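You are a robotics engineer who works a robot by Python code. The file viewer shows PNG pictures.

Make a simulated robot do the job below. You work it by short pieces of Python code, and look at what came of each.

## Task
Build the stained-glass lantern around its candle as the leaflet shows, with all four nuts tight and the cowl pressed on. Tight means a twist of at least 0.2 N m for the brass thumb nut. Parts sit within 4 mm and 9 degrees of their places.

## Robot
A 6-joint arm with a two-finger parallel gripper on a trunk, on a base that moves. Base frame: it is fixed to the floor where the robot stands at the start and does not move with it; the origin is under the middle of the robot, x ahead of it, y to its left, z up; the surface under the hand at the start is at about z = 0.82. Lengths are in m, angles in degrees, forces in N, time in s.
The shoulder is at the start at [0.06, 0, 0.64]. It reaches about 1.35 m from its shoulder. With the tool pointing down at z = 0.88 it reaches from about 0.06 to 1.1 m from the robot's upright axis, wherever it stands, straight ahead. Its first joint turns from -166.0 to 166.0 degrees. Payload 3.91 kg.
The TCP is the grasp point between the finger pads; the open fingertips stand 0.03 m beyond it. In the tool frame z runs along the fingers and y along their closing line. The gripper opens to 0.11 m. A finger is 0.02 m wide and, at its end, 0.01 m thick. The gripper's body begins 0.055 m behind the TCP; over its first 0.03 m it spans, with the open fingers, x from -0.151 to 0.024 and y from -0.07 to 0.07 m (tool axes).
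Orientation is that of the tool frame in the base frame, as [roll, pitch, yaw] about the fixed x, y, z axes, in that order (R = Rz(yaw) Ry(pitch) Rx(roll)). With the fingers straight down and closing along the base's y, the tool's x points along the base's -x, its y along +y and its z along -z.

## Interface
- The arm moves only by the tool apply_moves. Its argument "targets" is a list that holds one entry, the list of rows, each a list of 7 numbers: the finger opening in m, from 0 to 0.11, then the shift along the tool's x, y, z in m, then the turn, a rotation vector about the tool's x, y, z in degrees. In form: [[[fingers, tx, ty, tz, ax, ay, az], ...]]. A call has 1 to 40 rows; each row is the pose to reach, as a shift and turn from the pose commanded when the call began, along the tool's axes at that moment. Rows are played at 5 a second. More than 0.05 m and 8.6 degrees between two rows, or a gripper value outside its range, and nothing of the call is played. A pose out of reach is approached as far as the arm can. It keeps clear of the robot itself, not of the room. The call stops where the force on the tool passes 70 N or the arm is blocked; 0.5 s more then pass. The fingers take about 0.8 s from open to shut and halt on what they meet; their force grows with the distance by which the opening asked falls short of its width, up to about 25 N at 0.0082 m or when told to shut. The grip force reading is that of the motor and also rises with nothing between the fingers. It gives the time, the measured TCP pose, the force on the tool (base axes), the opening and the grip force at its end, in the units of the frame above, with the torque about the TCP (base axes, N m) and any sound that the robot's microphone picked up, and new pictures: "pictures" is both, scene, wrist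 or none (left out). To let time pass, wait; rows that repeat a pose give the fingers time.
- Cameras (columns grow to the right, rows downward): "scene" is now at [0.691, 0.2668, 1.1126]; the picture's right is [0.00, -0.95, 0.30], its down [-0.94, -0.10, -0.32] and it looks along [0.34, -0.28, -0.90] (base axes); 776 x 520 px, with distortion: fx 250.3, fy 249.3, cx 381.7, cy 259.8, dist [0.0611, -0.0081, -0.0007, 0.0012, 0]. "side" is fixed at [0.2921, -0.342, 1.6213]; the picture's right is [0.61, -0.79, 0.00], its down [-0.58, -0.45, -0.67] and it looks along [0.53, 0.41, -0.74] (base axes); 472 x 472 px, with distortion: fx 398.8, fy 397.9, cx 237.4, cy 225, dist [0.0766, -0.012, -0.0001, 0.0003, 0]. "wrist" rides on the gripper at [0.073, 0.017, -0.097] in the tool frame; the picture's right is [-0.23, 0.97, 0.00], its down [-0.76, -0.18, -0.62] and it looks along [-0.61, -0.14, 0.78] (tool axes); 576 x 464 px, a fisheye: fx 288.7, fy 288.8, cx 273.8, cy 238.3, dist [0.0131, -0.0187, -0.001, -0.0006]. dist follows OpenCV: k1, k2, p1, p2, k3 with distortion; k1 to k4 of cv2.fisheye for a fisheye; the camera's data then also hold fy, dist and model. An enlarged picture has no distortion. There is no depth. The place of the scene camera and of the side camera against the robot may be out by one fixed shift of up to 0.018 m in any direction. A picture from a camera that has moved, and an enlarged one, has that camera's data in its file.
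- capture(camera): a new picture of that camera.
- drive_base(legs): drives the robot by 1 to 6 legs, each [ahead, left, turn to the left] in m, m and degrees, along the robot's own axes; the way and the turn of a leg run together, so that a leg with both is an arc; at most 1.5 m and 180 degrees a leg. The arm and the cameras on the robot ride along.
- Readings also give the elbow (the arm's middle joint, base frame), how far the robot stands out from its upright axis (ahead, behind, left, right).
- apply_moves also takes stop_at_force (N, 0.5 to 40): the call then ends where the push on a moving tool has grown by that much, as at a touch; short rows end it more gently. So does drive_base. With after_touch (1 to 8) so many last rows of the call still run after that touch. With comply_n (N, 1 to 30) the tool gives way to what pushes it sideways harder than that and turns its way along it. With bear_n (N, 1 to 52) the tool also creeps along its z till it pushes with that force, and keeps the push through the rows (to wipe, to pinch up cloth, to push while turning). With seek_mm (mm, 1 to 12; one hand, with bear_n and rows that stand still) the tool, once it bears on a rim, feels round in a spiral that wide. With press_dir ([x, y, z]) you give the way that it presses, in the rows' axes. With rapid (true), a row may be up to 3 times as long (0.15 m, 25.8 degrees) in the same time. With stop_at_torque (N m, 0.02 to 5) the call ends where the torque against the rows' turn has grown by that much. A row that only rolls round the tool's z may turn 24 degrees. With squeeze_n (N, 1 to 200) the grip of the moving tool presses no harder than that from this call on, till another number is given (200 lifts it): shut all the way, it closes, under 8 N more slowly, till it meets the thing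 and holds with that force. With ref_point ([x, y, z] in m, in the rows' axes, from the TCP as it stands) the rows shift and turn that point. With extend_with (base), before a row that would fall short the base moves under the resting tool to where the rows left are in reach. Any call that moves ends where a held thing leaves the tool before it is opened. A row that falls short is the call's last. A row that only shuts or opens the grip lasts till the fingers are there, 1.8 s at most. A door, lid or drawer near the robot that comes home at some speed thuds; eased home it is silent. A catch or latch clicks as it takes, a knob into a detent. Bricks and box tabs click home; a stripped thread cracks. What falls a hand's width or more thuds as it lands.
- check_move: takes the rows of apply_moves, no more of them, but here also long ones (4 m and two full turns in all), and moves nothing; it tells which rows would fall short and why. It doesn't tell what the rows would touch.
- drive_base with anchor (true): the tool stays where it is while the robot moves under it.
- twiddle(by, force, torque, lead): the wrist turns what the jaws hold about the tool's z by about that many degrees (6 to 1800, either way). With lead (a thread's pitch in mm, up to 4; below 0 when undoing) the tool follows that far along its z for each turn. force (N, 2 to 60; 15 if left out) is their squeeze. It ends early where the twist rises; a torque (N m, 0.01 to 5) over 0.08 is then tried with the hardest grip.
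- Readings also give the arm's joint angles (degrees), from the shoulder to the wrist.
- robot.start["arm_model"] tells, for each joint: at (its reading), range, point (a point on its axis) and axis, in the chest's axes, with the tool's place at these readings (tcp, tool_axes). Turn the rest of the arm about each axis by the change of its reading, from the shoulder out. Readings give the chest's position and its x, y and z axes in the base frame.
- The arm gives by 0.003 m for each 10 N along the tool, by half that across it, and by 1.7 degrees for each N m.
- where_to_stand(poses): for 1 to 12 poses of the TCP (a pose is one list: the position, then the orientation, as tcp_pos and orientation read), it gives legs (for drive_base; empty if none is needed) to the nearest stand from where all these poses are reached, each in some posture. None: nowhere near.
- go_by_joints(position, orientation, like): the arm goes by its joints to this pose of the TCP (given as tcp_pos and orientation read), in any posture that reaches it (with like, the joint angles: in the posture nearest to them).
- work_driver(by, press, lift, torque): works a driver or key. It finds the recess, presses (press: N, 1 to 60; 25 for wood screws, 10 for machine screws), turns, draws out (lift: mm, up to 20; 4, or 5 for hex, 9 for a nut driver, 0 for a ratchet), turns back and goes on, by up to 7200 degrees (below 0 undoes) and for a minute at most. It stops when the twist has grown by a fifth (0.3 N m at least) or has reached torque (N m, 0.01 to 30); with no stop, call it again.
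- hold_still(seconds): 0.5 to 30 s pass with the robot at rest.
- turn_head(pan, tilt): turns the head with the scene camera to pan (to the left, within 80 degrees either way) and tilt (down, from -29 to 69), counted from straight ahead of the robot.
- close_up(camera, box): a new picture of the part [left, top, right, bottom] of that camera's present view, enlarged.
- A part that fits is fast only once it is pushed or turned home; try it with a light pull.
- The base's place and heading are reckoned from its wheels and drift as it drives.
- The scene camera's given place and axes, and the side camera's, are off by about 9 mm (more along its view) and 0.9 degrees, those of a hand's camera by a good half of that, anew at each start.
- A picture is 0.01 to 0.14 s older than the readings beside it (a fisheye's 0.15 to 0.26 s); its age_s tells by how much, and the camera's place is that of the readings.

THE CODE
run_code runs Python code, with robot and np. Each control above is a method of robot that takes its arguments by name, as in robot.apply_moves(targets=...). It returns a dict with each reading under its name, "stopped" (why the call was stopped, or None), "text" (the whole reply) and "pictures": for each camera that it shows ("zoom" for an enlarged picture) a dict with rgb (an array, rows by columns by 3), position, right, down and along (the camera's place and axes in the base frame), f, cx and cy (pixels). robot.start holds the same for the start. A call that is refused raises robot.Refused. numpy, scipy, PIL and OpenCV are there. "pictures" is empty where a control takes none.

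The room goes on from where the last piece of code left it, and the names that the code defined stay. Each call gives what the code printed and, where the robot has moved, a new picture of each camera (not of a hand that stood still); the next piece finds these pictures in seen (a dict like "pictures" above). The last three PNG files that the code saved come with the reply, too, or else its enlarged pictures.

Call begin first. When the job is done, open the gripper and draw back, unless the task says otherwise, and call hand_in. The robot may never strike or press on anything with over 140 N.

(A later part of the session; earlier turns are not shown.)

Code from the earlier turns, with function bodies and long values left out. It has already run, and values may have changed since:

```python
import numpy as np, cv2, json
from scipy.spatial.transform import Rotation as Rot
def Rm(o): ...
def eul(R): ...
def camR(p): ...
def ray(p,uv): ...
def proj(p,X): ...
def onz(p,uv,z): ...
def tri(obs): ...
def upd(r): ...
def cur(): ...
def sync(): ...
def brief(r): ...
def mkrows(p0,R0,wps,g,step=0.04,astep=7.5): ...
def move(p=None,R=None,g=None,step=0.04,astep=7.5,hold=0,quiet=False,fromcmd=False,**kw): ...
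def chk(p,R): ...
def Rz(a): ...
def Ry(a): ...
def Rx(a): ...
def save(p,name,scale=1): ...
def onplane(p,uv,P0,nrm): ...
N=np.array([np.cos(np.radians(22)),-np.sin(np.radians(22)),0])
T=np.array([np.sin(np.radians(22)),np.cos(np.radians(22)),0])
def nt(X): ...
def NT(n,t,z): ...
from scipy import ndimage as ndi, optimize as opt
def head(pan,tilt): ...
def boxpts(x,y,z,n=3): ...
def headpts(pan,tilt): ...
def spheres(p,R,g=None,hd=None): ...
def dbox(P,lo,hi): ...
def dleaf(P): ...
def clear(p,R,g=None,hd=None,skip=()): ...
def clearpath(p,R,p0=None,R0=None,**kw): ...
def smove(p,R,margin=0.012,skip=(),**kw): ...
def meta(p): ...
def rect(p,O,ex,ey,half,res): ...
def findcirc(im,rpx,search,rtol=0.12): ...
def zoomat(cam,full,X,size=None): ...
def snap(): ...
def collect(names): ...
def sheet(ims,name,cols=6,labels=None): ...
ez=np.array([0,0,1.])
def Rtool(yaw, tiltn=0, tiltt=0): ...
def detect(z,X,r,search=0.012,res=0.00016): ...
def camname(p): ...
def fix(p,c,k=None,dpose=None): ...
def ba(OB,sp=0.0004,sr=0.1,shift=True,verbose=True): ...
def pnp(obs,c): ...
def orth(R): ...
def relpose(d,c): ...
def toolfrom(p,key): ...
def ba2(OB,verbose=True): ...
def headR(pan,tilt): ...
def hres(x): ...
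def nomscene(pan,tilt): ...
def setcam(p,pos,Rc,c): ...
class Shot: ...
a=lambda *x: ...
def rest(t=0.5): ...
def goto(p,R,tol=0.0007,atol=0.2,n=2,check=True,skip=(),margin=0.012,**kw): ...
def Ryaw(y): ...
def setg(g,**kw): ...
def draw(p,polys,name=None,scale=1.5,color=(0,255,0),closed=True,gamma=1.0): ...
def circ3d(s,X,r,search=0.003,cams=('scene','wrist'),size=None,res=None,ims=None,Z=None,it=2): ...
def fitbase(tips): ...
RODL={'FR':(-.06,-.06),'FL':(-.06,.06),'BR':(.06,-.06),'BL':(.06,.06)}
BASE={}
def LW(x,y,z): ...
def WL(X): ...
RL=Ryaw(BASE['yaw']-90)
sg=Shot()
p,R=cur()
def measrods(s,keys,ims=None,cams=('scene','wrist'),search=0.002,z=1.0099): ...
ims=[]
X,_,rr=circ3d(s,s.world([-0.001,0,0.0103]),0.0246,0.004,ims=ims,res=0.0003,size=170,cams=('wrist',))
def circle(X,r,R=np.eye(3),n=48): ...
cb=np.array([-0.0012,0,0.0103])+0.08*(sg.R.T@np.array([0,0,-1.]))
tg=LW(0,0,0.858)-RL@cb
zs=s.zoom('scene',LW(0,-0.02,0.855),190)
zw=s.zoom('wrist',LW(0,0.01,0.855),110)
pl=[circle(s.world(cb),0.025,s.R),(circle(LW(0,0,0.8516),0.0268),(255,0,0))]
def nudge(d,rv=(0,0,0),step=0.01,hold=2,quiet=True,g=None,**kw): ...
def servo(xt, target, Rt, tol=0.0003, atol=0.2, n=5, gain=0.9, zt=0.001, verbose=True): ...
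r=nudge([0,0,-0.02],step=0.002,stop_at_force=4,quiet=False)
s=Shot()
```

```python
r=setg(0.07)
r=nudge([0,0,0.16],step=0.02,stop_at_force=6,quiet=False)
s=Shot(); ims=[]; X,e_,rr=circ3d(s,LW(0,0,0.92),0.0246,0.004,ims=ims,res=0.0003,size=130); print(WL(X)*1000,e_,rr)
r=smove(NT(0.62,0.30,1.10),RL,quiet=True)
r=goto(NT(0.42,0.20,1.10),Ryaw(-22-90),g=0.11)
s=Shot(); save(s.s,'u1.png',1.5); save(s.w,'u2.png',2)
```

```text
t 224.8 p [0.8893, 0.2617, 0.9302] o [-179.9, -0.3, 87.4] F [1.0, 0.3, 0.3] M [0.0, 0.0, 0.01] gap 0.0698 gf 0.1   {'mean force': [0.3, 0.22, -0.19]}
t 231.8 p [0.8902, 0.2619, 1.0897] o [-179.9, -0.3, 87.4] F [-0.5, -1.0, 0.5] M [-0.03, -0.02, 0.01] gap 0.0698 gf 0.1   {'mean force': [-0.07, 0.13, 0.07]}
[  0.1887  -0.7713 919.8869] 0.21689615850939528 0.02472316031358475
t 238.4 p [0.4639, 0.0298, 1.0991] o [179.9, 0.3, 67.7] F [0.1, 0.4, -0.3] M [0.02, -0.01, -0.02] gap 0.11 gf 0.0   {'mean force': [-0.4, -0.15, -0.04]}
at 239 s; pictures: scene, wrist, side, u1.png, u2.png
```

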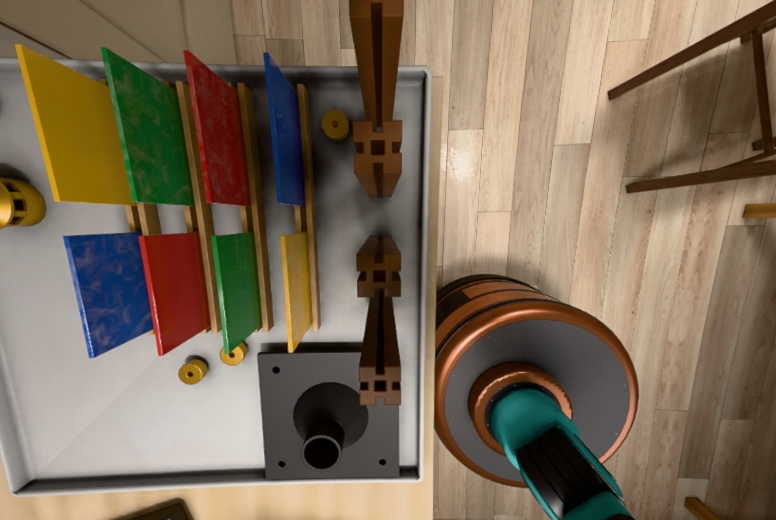

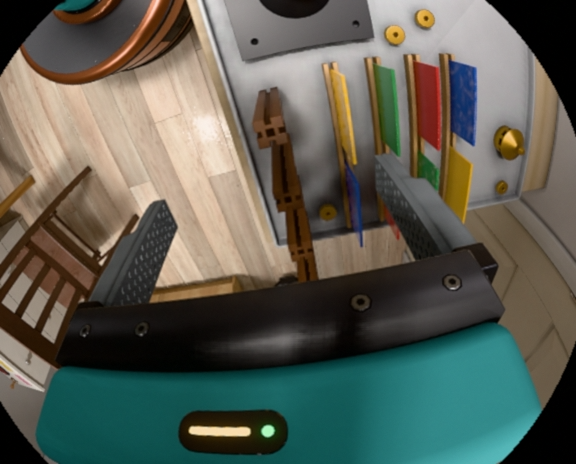

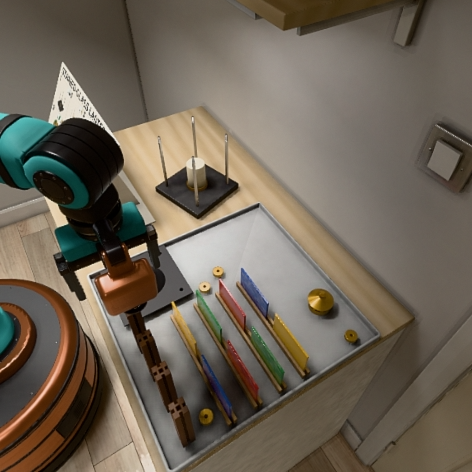

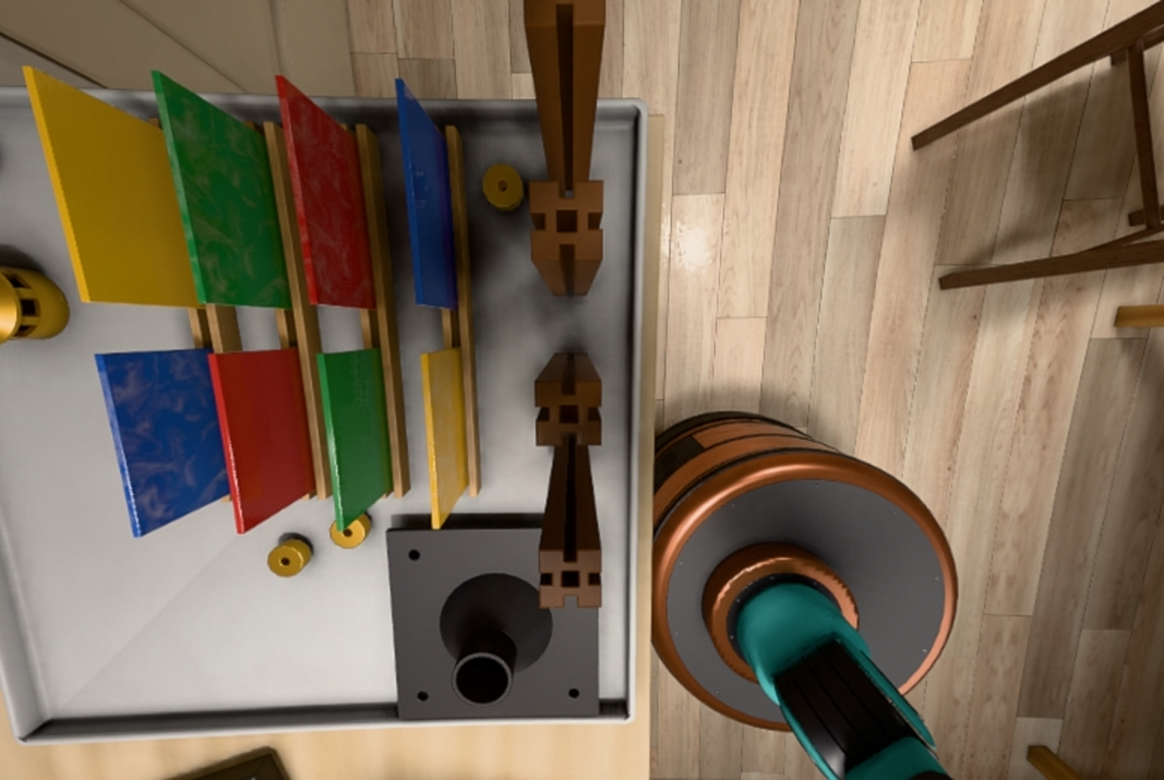

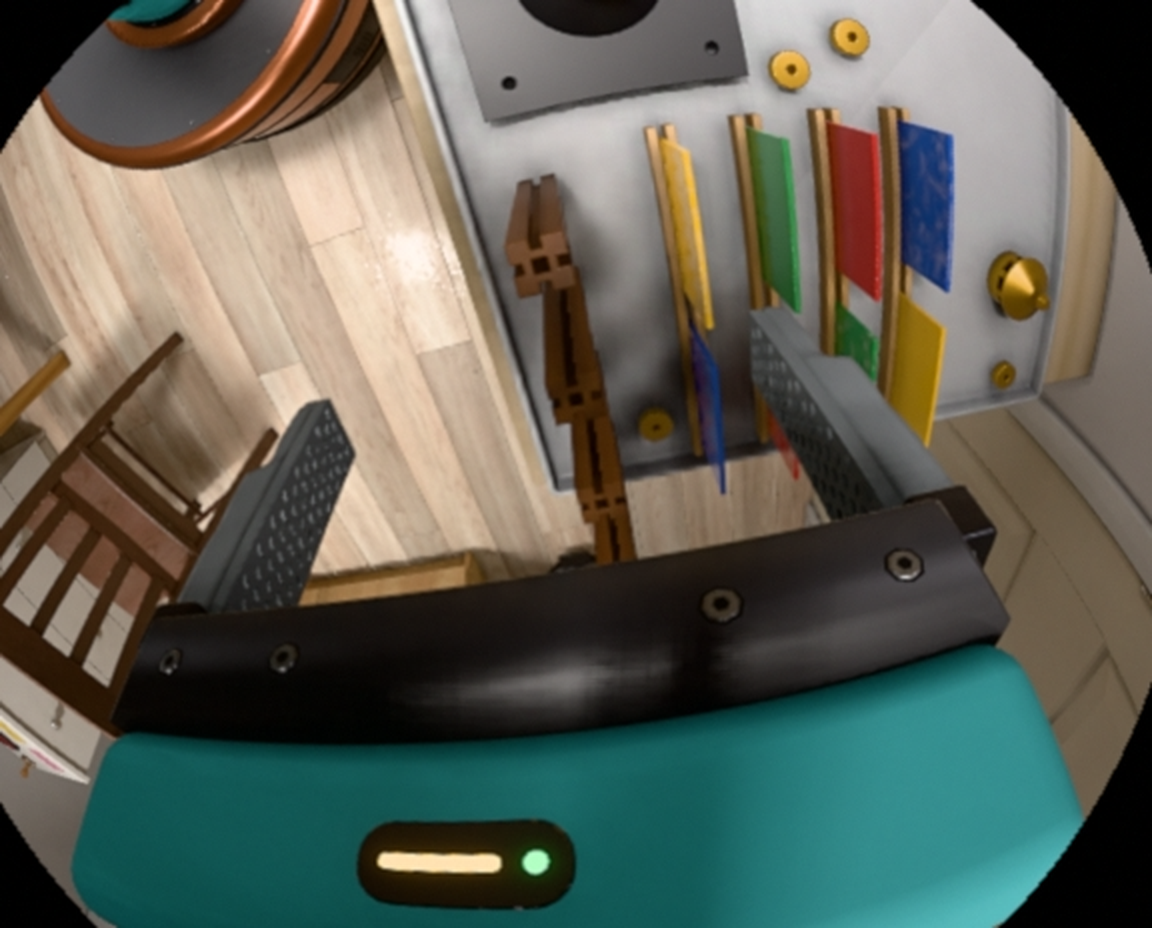

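```python
PT=[]
for u,v in [((571,579),(541,265)),((569,413),(576,399)),((567,220),(602,504))]:
    X,e_=tri([(s.s,np.array(u)/1.5),(s.w,np.array(v)/2)]); print(X,nt(X),e_); PT.append(X)
def grid(im,res,step=0.005):
    im=im.copy(); h,w=im.shape[:2]; cy,cx=(h-1)/2,(w-1)/2
    for k in range(-40,41):
        x=int(round(cx+k*step/res)); y=int(round(cy+k*step/res)); L=12 if k%2==0 else 6
        col=(255,0,0) if k==0 else (0,255,0)
        if 0<=x<w: im[:L,x]=col; im[-L:,x]=col
        if 0<=y<h: im[y,:L]=col; im[y,-L:]=col
    return im
ims=[]
for X in PT[:2]:
    for c in('scene','wrist'):
        z=s.zoom(c,X); ims.append(grid(np.clip((rect(z,X,-T,-N,0.02,0.0001)/255.)**0.6*255,0,255).astype(np.uint8),0.0001))
sheet(ims,'s.png',cols=4)
```

```text
[0.4654 0.0296 0.9756] [0.4204 0.2017 0.9756] [0.0525 0.0525]
[ 0.442  -0.0312  0.9751] [0.4215 0.1366 0.9751] [0.1432 0.1432]
[ 0.4185 -0.0919  0.9754] [0.4224 0.0715 0.9754] [0.2071 0.2071]
at 239 s; pictures: s.png
```

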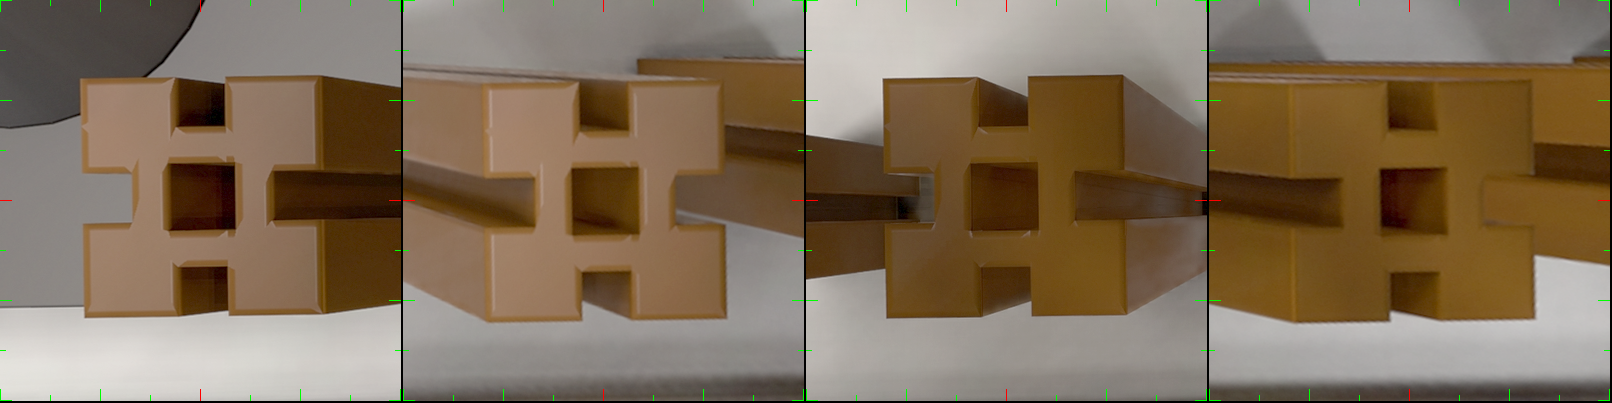

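```python
r=goto(NT(0.60,0.33,1.10),Ryaw(-93))
s=Shot(); sdn=robot.capture(camera='side')['pictures']['side']
W=s.world([0,0,-0.205]); uv=proj(sdn,W); print(uv,s.r['joint angles'])
z=robot.close_up(camera='side',box=[int(uv[0]-110),int(max(0,uv[1]-70)),int(uv[0]+90),int(max(0,uv[1]-70)+200)])['pictures']['zoom']
S_=np.array(s.r['chest position']); h=W-S_; h[2]=0; h/=np.linalg.norm(h); side=np.cross(ez,h)
Rc=np.c_[h,ez,-side]
draw(z,[circle(W-side*0.04,0.04,Rc),(circle(W-side*0.04,0.05,Rc),(255,0,0)),(circle(W+side*0.04,0.05,Rc),(255,255,0)),W[None],s.p[None],s.world([0,0.055,0.03])[None],s.world([0,-0.055,0.03])[None]],'u1.png',2,gamma=0.6)
```

```text
t 242.3 p [0.6804, 0.0807, 1.1017] o [180.0, 0.2, 87.1] F [0.1, -0.4, 0.4] M [-0.03, 0.0, 0.0] gap 0.11 gf 0.1   {'mean force': [0.37, 0.31, -0.23]}
[174.3854  88.4898] [27.7, 4.5, 0.0, 81.8, -0.1, 93.4, 42.4]
at 243 s; pictures: scene, wrist, side, u1.png
```

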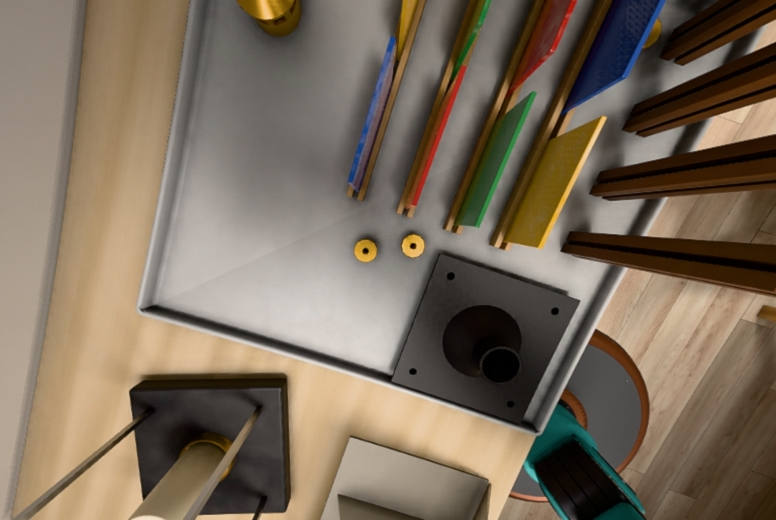

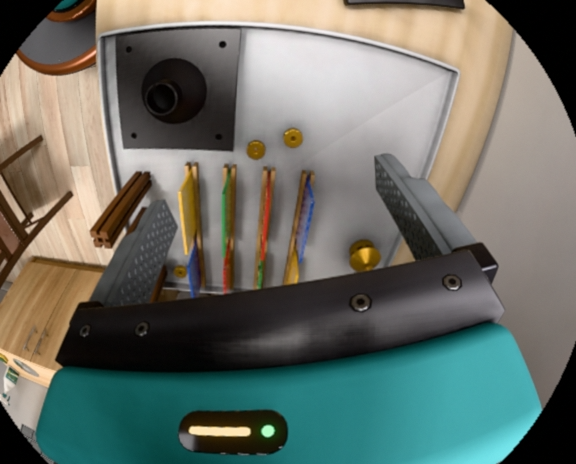

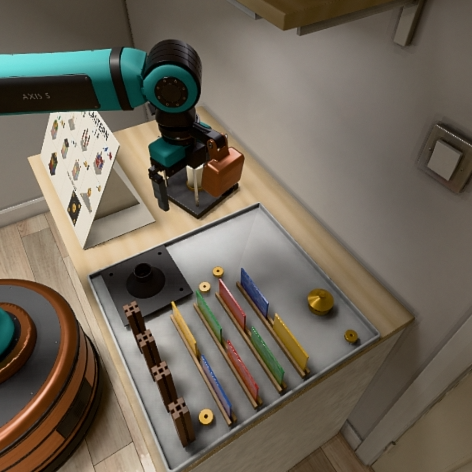

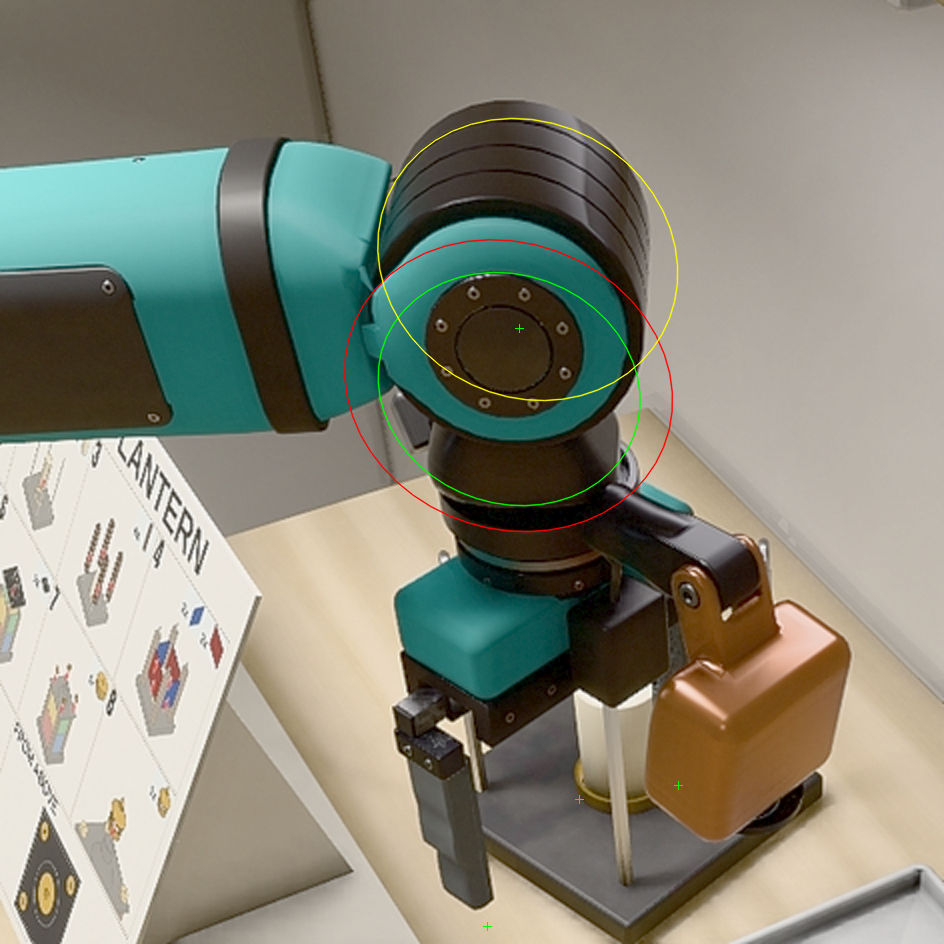

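```python
_sph=spheres
def spheres(p,R,g=None,hd=None):
    o=_sph(p,R,g,hd); o['wrist']=(o['wrist'][0],0.046); o['fore']=(o['fore'][0],0.051); return o
def edgefit(views,segs_fn,x0,sig,searches=(0.002,0.001,0.0006),spacing=0.0015,minG=0.012,verbose=False):
    x=np.array(x0,float); sig=np.array(sig,float)
    G=[cv2.GaussianBlur(np.log(v['rgb'].astype(np.float32)+15),(0,0),1.0) for v in views]
    for srch in searches:
        segs=segs_fn(x); M=[]
        for vi,(v,g) in enumerate(zip(views,G)):
            H,W=g.shape[:2]
            for si,sg_ in enumerate(segs):
                A,B=sg_[:2]
                if len(sg_)>2 and sg_[2] is not None and v['cam'] not in sg_[2]: continue
                n=max(2,int(np.linalg.norm(B-A)/spacing)); f=(np.arange(n)+0.5)/n
                P=A+f[:,None]*(B-A); uv=proj(v,P); u2=proj(v,P+1e-4*(B-A)/np.linalg.norm(B-A))
                dep=(P-v['position'])@v['along']
                for j in range(n):
                    if dep[j]<0.01: continue
                    t=u2[j]-uv[j]; 
                    if np.linalg.norm(t)<1e-3: continue
                    t/=np.linalg.norm(t); nn=np.array([-t[1],t[0]]); k=v['f']/dep[j]; L=int(max(3,srch*k))
                    if not(L+4<uv[j,0]<W-L-4 and L+4<uv[j,1]<H-L-4): continue
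                    o=np.arange(-L-1,L+2); a=np.arange(-2,3)
                    Q=uv[j]+o[None,:,None]*nn+a[:,None,None]*t
                    pr=cv2.remap(g,Q[...,0].astype(np.float32),Q[...,1].astype(np.float32),cv2.INTER_LINEAR).mean(0)
                    d=np.linalg.norm(pr[2:]-pr[:-2],axis=1)/2; oo=o[1:-1]
                    i=np.argmax(np.sqrt(d)*np.exp(-0.5*(oo/(L*0.9))**2))
                    while 0<i<len(d)-1 and max(d[i-1],d[i+1])>d[i]: i+=1 if d[i+1]>d[i-1] else -1
                    if d[i]<minG or i in(0,len(d)-1): continue
                    den=d[i-1]-2*d[i]+d[i+1]; off=oo[i]+(0.5*(d[i-1]-d[i+1])/den if den<0 else 0)
                    M.append((vi,si,f[j],*(uv[j]+off*nn),*nn,k,min(1,d[i]/0.05)))
        M=np.array(M)
        if len(M)<4: return x,np.inf,M,np.zeros(0)
        vi=M[:,0].astype(int); si=M[:,1].astype(int)
        def raw(x):
            S=segs_fn(x); A=np.array([s_[0] for s_ in S])[si]; B=np.array([s_[1] for s_ in S])[si]; P=A+M[:,2:3]*(B-A); r=np.zeros(len(M))
            for k,v in enumerate(views):
                m_=vi==k
                if m_.any(): r[m_]=((np.atleast_2d(proj(v,P[m_]))-M[m_,3:5])*M[m_,5:7]).sum(1)/M[m_,7]
            return r
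        c=max(0.00015,srch/4)
        def res(x):
            u=raw(x)/c; return np.r_[np.sign(u)*np.sqrt(np.log1p(u*u)*M[:,8])*0.7,(x-x0)/sig]
        x=opt.least_squares(res,x,x_scale=sig).x; r=raw(x)
        if verbose: print('   ',len(M),np.median(np.abs(r))*1000,x)
    return x,np.median(np.abs(r)),M,r
def drawsegs(v,segs,scale=1,gamma=0.7,color=(0,255,0),extra=()):
    return draw(v,[np.array([A+(B-A)*f for f in np.linspace(0,1,6)]) for A,B,*c in segs if not c or c[0] is None or v['cam'] in c[0]]+list(extra),None,scale,color,False,gamma)
def crop(im,v,X,half,scale=1):
    u=(proj(v,X)*scale).round().astype(int); h=int(half)
    P=np.pad(im,((h,h),(h,h),(0,0))); u=np.clip(u,0,[im.shape[1]-1,im.shape[0]-1]); return P[u[1]:u[1]+2*h,u[0]:u[0]+2*h]
def postprofile():
    S=[]
    for k in range(4):
        Q=Rz(90*k)
        for a,b in [((.012,.0032),(.012,.0113)),((.012,-.0032),(.012,-.0113)),((.0034,-.0027),(.0034,.0027)),((.007,-.0018),(.007,.0018)),((.0077,.0025),(.0113,.0025)),((.0077,-.0025),(.0113,-.0025))]:
            S.append((Q@np.r_[a,0],Q@np.r_[b,0]))
    return S
PP=postprofile()
def posttop(s,X,yaw,ims=None,cams=('scene','wrist'),zs=0.002,searches=(0.002,0.001,0.0005)):
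    V=[v for v in (s.zoom(c,X) for c in cams) if v is not None]
    fn=lambda x:[(x[:3]+Rz(x[3])@A,x[:3]+Rz(x[3])@B) for A,B in PP]
    x,e,M,r=edgefit(V,fn,np.r_[X,yaw],[0.004,0.004,zs,5],searches,spacing=0.001)
    if ims is not None: ims+=[crop(drawsegs(v,fn(x)),v,x[:3],200) for v in V]
    return x,e*1000,len(M)
POST=[PT[2]+(PT[2]-PT[1]),PT[2],PT[1],PT[0]]
RP=Ryaw(-111.1)
r=smove(NT(0.45,0.2,1.10),RP,quiet=True)
r=goto(np.r_[POST[0][:2]+0.03*T[:2],1.08],RP,g=0.06)
s=Shot(); ims=[]
print(posttop(s,POST[0],-21.1,ims)); print(posttop(s,POST[1],-21.1,ims))
sheet(ims,'s.png',cols=4)
```

```text
t 247.7 p [0.4066, -0.1242, 1.0799] o [179.9, 0.4, 68.4] F [0.7, -0.6, -0.3] M [0.02, 0.02, 0.01] gap 0.0598 gf 0.1   {'mean force': [0.06, -0.01, -0.08]}
(array([  0.3949,  -0.153 ,   0.9761, -21.2692]), np.float64(0.07405513401981995), 231)
(array([  0.4184,  -0.0925,   0.9762, -21.325 ]), np.float64(0.0918413102857859), 239)
at 248 s; pictures: scene, wrist, side, s.png
```

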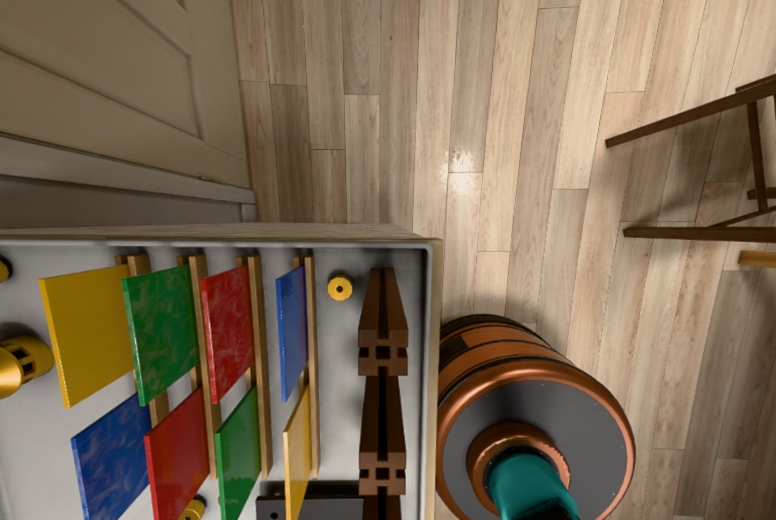

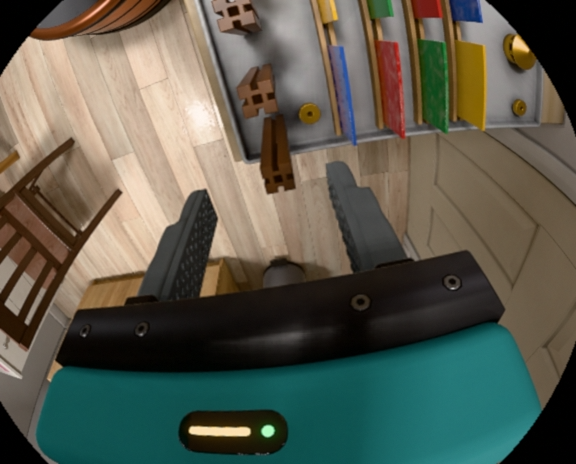

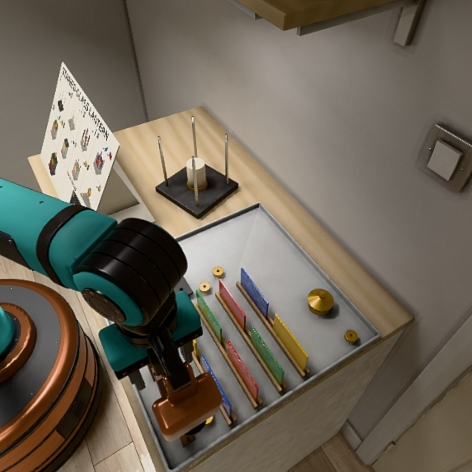

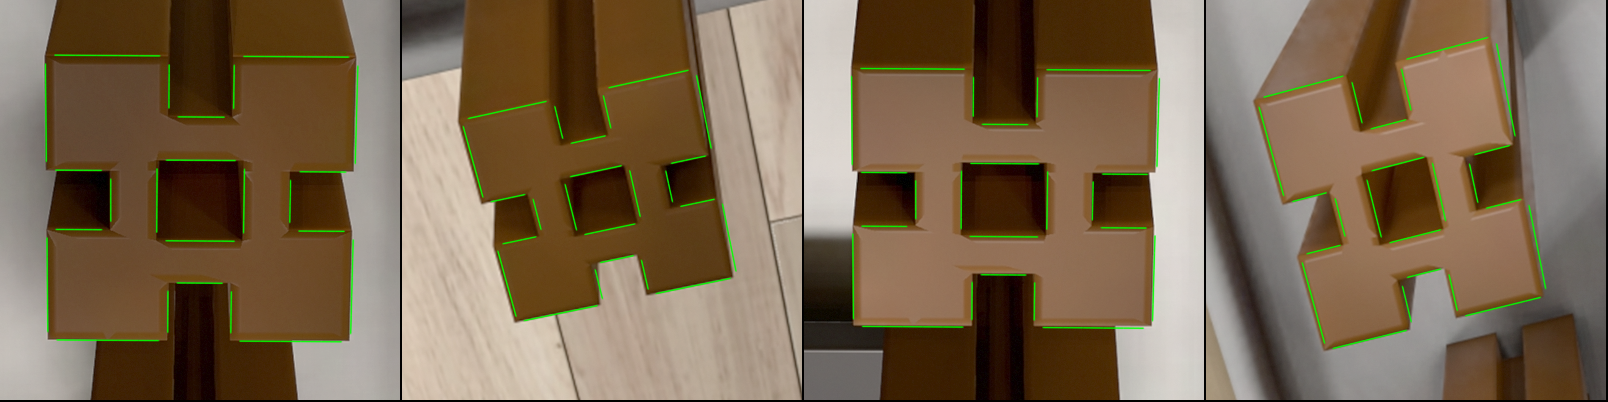

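```python
def postsegs(x,s,L=0.07):
    # x: bottom centre (tool frame), rotvec deg (tool frame)
    Q=Rot.from_rotvec(np.radians(x[3:6])).as_matrix(); W=lambda a:s.world(x[:3]+Q@np.array(a)); S=[]
    for sx,c in((1,('wrist',)),(-1,('scene',))):
        for y in(-.012,-.0025,.0025,.012): S.append((W([sx*.012,y,-.001]),W([sx*.012,y,-L]),c))
        S.append((W([sx*.012,.003,0]),W([sx*.012,.0115,0]),c)); S.append((W([sx*.012,-.003,0]),W([sx*.012,-.0115,0]),c))
        S.append((W([sx*.007,-.002,0]),W([sx*.007,.002,0]),c))
    return S
def pickpost(X,yaw=-21.3):
    R=Ryaw(yaw-90)
    goto([X[0],X[1],1.02],R,g=0.06,skip=('tposts',))
    s=Shot(); ims=[]; x,e,n=posttop(s,np.r_[X[:2],0.9761],yaw,ims,cams=('wrist',),zs=0.00005); print('check',x,e,n); sheet(ims,'s.png')
    assert np.linalg.norm(x[:2]-X[:2])<0.0015 and e<0.2 and n>80
    R=Ryaw(x[3]-90)
    r=move([x[0],x[1],0.975],R,step=0.01,stop_at_force=4,hold=1,quiet=True); assert not r['stopped'],r['text']
    s=Shot(); x2,e,n=posttop(s,x[:3],x[3],ims,cams=('wrist',),zs=0.00005); print('check2',x2,e,n); sheet(ims,'s.png')
    assert np.linalg.norm(x2[:2]-x[:2])<0.0015 and e<0.25 and n>60
    r=move([x[0],x[1],0.937],R,step=0.01,stop_at_force=4,hold=1,quiet=True); assert not r['stopped'],r['text']
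    s=servo([0,0,0],[x[0],x[1],0.932],R,tol=0.0005,atol=0.25,n=3)
    r=setg(0.0); assert 0.02<r['finger_gap']<0.026
    s=Shot(); xb=s.tool([x[0],x[1],0.824]); xt=s.tool([x[0],x[1],0.976]); print('grasp bottom',xb,'top',xt)
    ax=(xb-xt)/np.linalg.norm(xb-xt)
    r=nudge([0,0,0.02],step=0.005); r=nudge([0,0,0.165],step=0.025,quiet=False)
    return np.r_[xb[0],0,xb[2],0,np.degrees(np.arctan2(ax[0],ax[2])),0]
def inhandpost(x0,s=None,ims=None):
    s=s or Shot()
    V=[s.zoom('scene',s.world([-.012,0,x0[2]-0.02]),150),s.zoom('wrist',s.world([.012,0,x0[2]-0.03]),80)]
    x,e,M,r=edgefit(V,lambda x:postsegs(x,s),x0,[.003,.002,.002,0.3,0.5,0.3])
    print('inhand',x[:3]*1000,x[3:],e*1000,len(M))
    if ims is not None: ims+=[drawsegs(v,postsegs(x,s)) for v in V]
    return x
xh0=pickpost(np.array([0.3949,-0.153,0.9761]))
ims=[]; xh=inhandpost(xh0,ims=ims); sheet(ims,'u1.png')
```

```text
t 250.8 p [0.396, -0.1522, 1.019] o [-180.0, 0.3, 69.1] F [0.0, -0.3, 0.1] M [-0.01, 0.0, 0.01] gap 0.0598 gf 0.0   {'mean force': [-0.31, -0.25, -0.53]}
check [  0.3947  -0.1524   0.9761 -21.1991] 0.06435307291341509 119
check2 [  0.3945  -0.1529   0.9761 -21.2873] 0.0532191367396481 119
  servo [-0.62 -0.04 -4.65] [-0.04  0.1  -0.07]
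  servo [-0.78 -0.03 -0.01] [-0.02  0.12 -0.1 ]
  servo [ 0.12  0.86 -1.01] [-0.05  0.13 -0.08]
  servo [-0.27 -0.64  0.72] [-0.04  0.12 -0.07]
t 261.9 p [0.3946, -0.1514, 0.9328] o [179.9, -0.1, 68.9] F [0.3, 0.2, 0.0] M [-0.03, 0.02, 0.0] gap 0.0238 gf 25.3   {'mean force': [0.01, 0.04, -0.09]}
grasp bottom [-0.0008  0.0002  0.1079] top [-0.0004  0.0002 -0.0441]
t 265.9 p [0.3963, -0.1517, 1.1178] o [179.9, -0.1, 68.9] F [-0.8, 0.0, -0.1] M [0.0, 0.01, -0.05] gap 0.0238 gf 25.0   {'mean force': [-0.1, 0.33, -0.01]}
inhand [ -1.2469   0.0401 105.1345] [-0.0443 -0.4841 -0.8841] 0.05198151241588113 319
at 266 s; pictures: scene, wrist, side, s.png, u1.png
```

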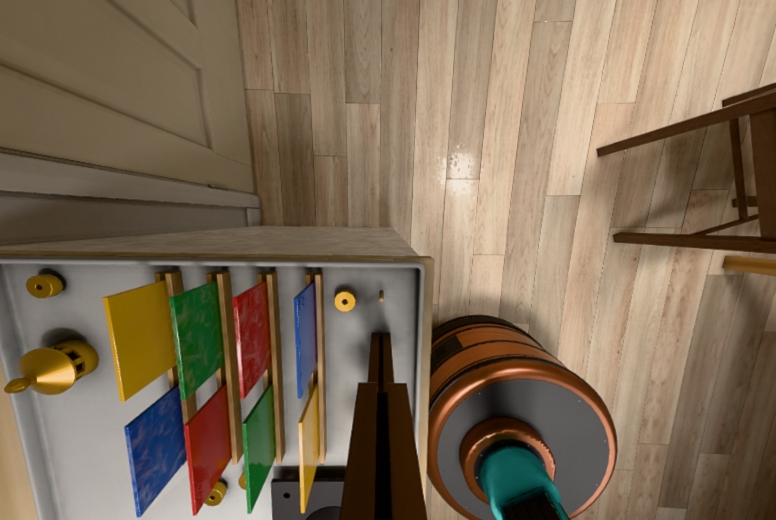

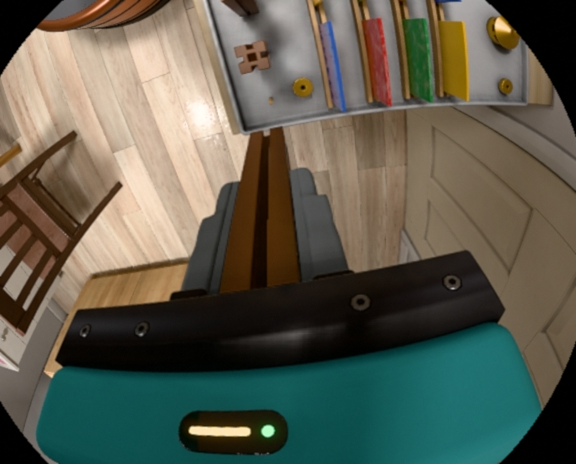

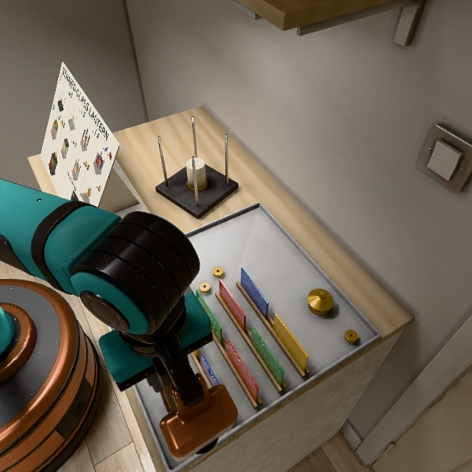

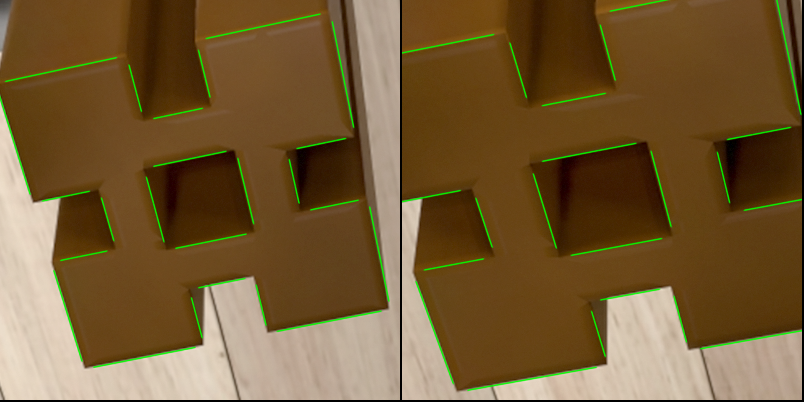

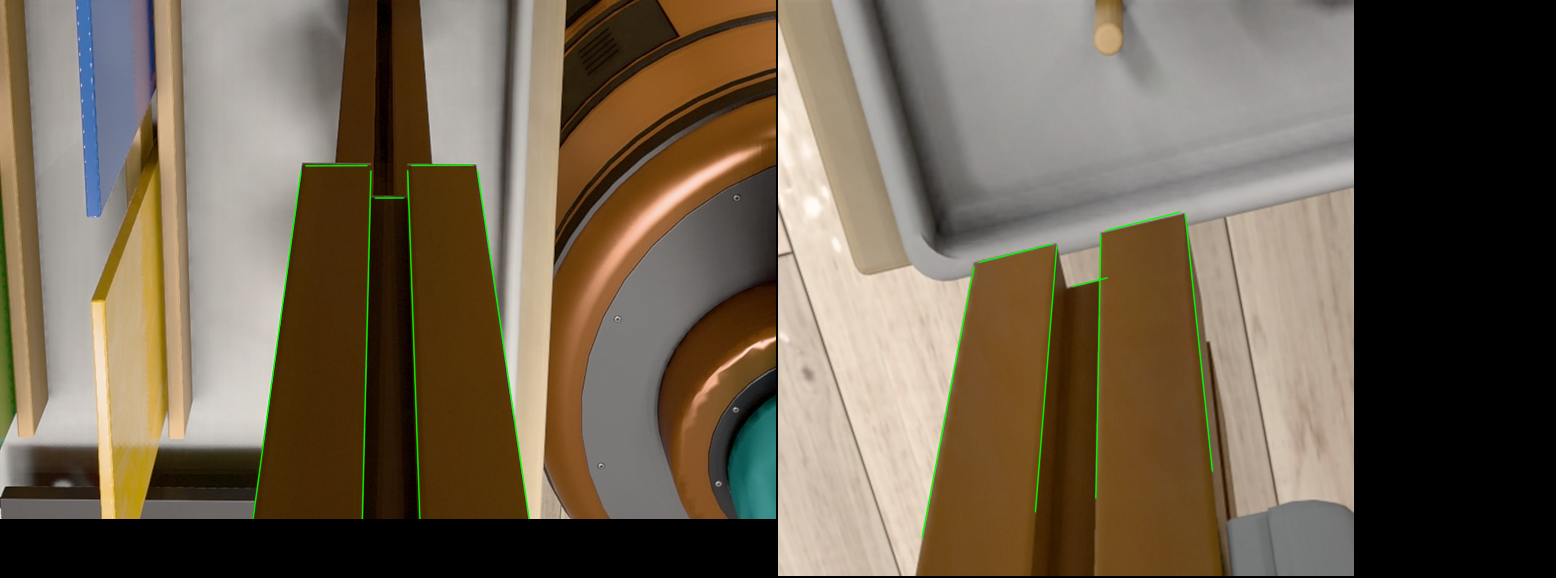

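```python
def Rfor(x,yaw):
    # tool orientation that makes the held part upright with the head toward yaw
    return Ryaw(yaw)@Rot.from_rotvec(np.radians(x[3:6])).as_matrix().T
xh[5]*=0.5; xh[4]=(xh[4]+xh0[4])/2
Rp=Rfor(xh,BASE['yaw']-90)
r=smove(NT(0.55,0.25,1.12),Rp,step=0.03,quiet=True)
r=smove(LW(0.06,-0.16,1.12),Rp,step=0.03,quiet=True)
r=goto(LW(0.082,-0.06,1.121),Rp,step=0.02,margin=0.008); print(clear(*cur()))
s=Shot(); ims=[]; t_=measrods(s,['BR'],ims); xh1=inhandpost(xh,s,ims); sheet(ims,'u1.png',cols=4)
```

```text
t 275.5 p [0.9682, 0.1985, 1.1228] o [-180.0, 0.0, 86.6] F [0.3, 0.0, -0.7] M [-0.01, -0.01, 0.01] gap 0.0238 gf 24.9   {'mean force': [0.26, -0.27, -0.11]}
[(0.02, 'fore', 'led'), (0.026, 'wrist', 'shelf'), (0.03, 'fore', 'shelf')]
BR off mm [0.02 0.1  0.5 ] e 0.22 r 2.02
inhand [ -1.2664   0.0541 104.9833] [-0.0856 -0.4146 -1.056 ] 0.04447090981045724 325
at 276 s; pictures: scene, wrist, side
```

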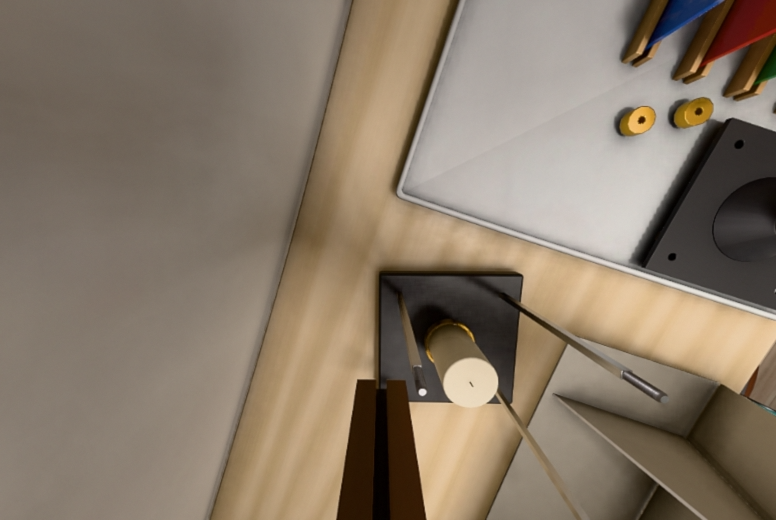

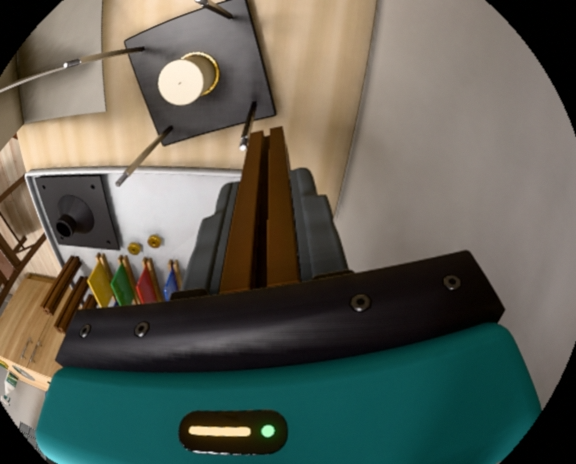

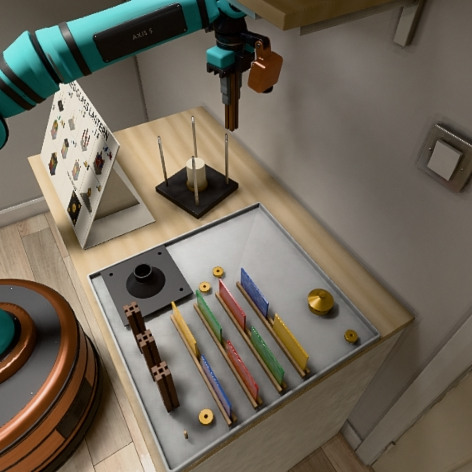

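```python
def track(xt,x,y,tag=''):
    s=Shot(0.6); b=WL(s.world(xt)); print(tag,'part at (%.2f, %.2f) z %.4f'%((b[0]-x)*1000,(b[1]-y)*1000,b[2]),'o',eul(s.R).round(2),'F',s.r['mean force'],'M',s.r['moment']); return s,b
xb=xh1[:3]
p,R=cur(); r=nudge(LW(0.06,-0.06,1.0145)-s.world(xb),step=0.006,stop_at_force=4)
s=servo(xb,LW(0.06,-0.06,1.0125),Rp,tol=0.0004,atol=0.3,n=6,gain=0.7,zt=0.0012)
r=nudge([0,0,-0.010],step=0.001,stop_at_force=3,quiet=False)
s,b=track(xb,0.06,-0.06)
```

```text
servo [ 0.39  0.6  -2.22] [ 0.3  -0.05 -0.04]
  servo [ 0.72  0.43 -0.29] [ 0.28 -0.02 -0.04]
  servo [ 0.8  -0.41 -0.96] [-0.28 -0.06 -0.  ]
  servo [-0.63  0.28 -0.14] [ 0.21 -0.12  0.01]
  servo [-0.63  0.28 -0.14] [ 0.2  -0.11  0.01]
  servo [0.35 0.56 0.34] [ 0.21 -0.11  0.04]
  servo [ 0.44  0.39 -0.22] [ 0.22 -0.14  0.02]
t 289.2 p [0.9478, 0.1996, 1.1067] o [-179.9, -0.1, 86.6] F [-0.3, 0.6, -0.1] M [0.03, -0.02, 0.01] gap 0.0238 gf 24.7   {'mean force': [0.42, 0.21, -0.58]}
 part at (0.36, 0.35) z 1.0020 o [-179.85   -0.11   86.64] F [0.08, -0.16, -0.41] M [-0.02, -0.03, -0.03]
at 290 s; pictures: scene, wrist, side
```

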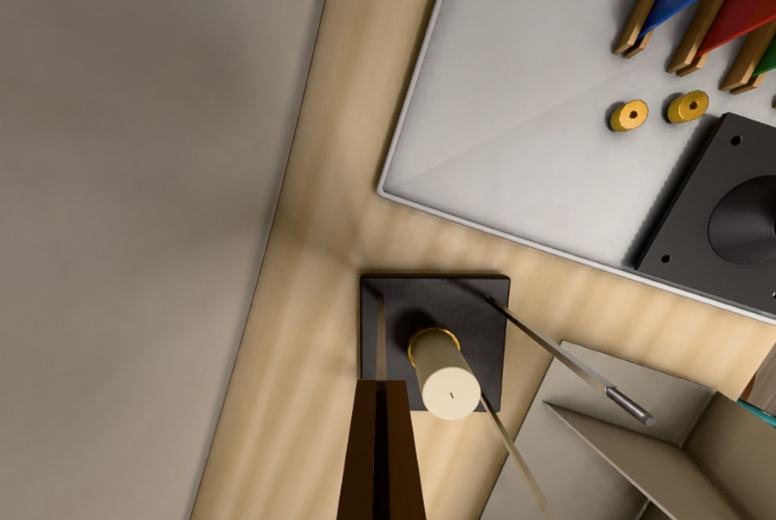

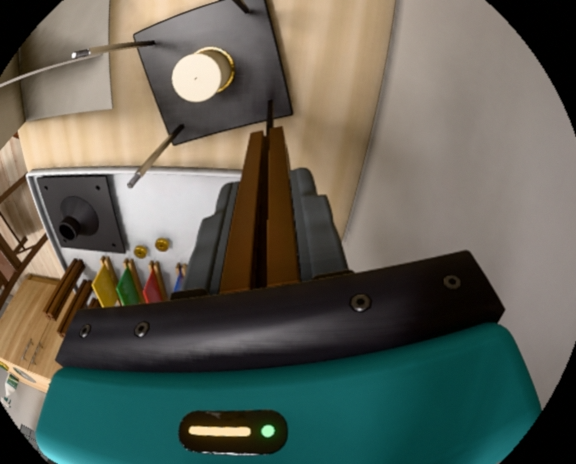

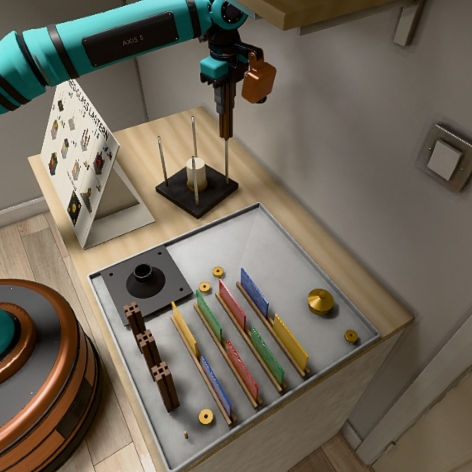

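```python
def slide(xt,x,y,zend,s,seg=0.02,step=0.003,F=5,gain=0.6,maxstop=1):
    stops=0
    while True:
        b=s.world(xt)
        if b[2]<zend+0.0012: break
        dz=max(zend-b[2],-seg)
        mid=(b+s.p)/2 if b[2]<0.95 else b
        e=LW(x,y,0)[:2]-mid[:2]
        r=nudge([gain*e[0],gain*e[1],dz],step=step,stop_at_force=F,hold=1)
        s,b=track(xt,x,y,'STOP' if r['stopped'] else '')
        if r['stopped']:
            stops+=1
            if stops>=maxstop: break
    return s
s=slide(xb,0.06,-0.06,0.975,s,seg=0.014,step=0.0015,F=4)
if s.world(xb)[2]<0.978: s=slide(xb,0.06,-0.06,0.852,s,seg=0.025,step=0.003,F=6)
```

```text
part at (-0.23, 0.46) z 0.9886 o [-179.84   -0.12   86.63] F [-0.09, -0.02, -0.46] M [0.01, -0.02, -0.03]
 part at (-0.06, 0.53) z 0.9747 o [-179.84   -0.1    86.64] F [0.07, -0.07, -0.49] M [-0.01, 0.01, 0.01]
 part at (0.28, -0.73) z 0.9495 o [-179.81   -0.11   86.65] F [-0.48, 0.27, -0.48] M [-0.01, 0.03, -0.04]
 part at (-0.35, -0.43) z 0.9244 o [-179.84   -0.15   86.64] F [-0.14, 0.36, -0.56] M [0.02, 0.0, 0.02]
 part at (-0.47, 0.46) z 0.8997 o [-179.82   -0.09   86.62] F [-0.15, 0.09, -0.59] M [0.0, 0.0, 0.0]
 part at (0.22, -0.70) z 0.8744 o [-179.84   -0.14   86.65] F [-0.25, 1.27, 0.11] M [0.0, 0.0, 0.01]
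 part at (-0.32, 0.26) z 0.8517 o [-179.83   -0.12   86.65] F [-0.3, -0.68, -0.27] M [0.03, 0.0, -0.01]
at 310 s; pictures: scene, wrist, side
```

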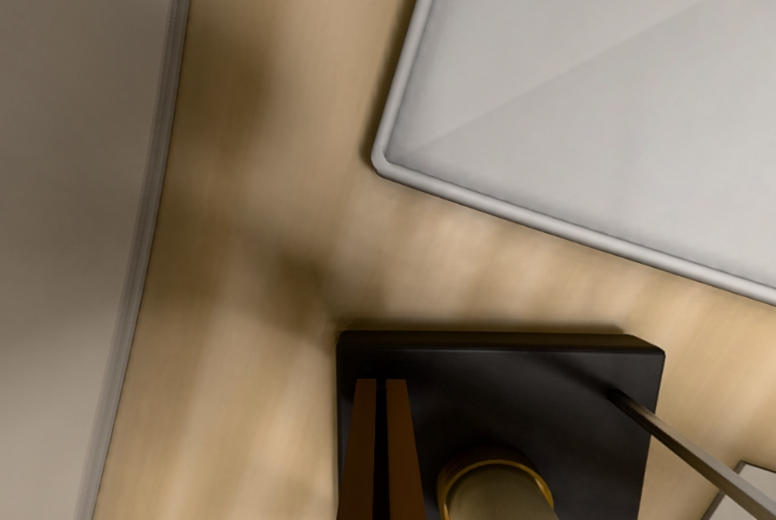

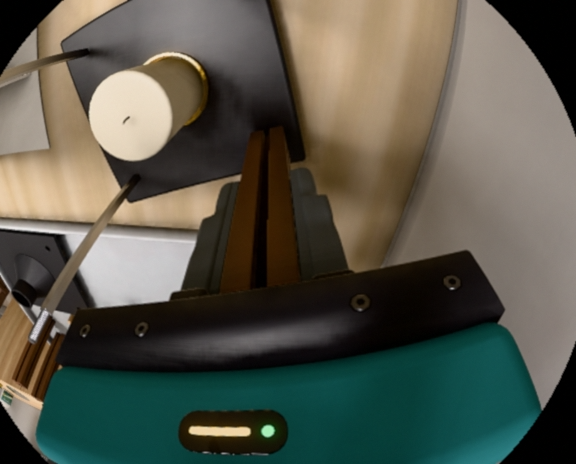

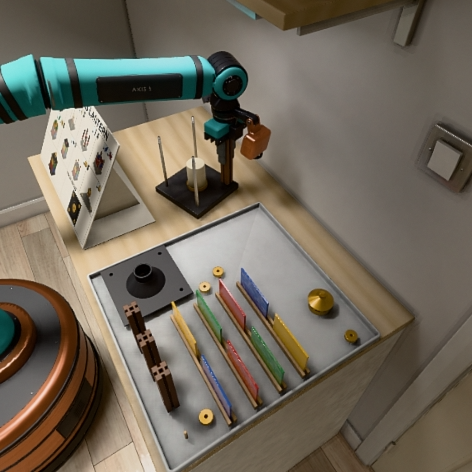

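```python
r=nudge([0,0,-0.014],step=0.001,stop_at_force=2.5,quiet=False)
s,b=track(xb,0.06,-0.06)
r=setg(0.04)
r=nudge([0,0,0.12],step=0.02,stop_at_force=5,quiet=False)
s=Shot(); ims=[]; x,e,n=posttop(s,LW(0.06,-0.06,0.990),BASE['yaw'],ims); print(WL(x[:3]),x[3],e,n); sheet(ims,'s.png')
```

```text
t 311.9 p [0.946, 0.199, 0.9552] o [-180.0, -0.1, 86.6] F [0.1, -0.9, 1.2] M [-0.03, -0.17, -0.01] gap 0.0238 gf 25.3 STOP: stopped in row 5: the force on the tool changed by as much as was asked; the commanded pose now lies on the row's line, as far along as the tool got {}
 part at (-0.46, 0.16) z 0.8501 o [-179.93   -0.1    86.64] F [-0.12, -0.22, 1.48] M [0.04, 0.02, -0.04]
t 313.4 p [0.9459, 0.1986, 0.9552] o [-179.9, -0.1, 86.6] F [0.4, 0.4, 0.7] M [-0.06, 0.0, -0.02] gap 0.0398 gf 0.0   {'mean force': [0.1, 0.55, 1.09]}
t 318.8 p [0.9458, 0.1971, 1.0761] o [-180.0, -0.2, 86.6] F [0.5, -0.5, 0.0] M [0.01, 0.0, -0.02] gap 0.0398 gf 0.0   {'mean force': [-0.31, 0.24, 0.52]}
[ 0.0594 -0.0601  0.9922] -3.263408051309414 0.07808789818153423 230
at 319 s; pictures: scene, wrist, side, s.png
```

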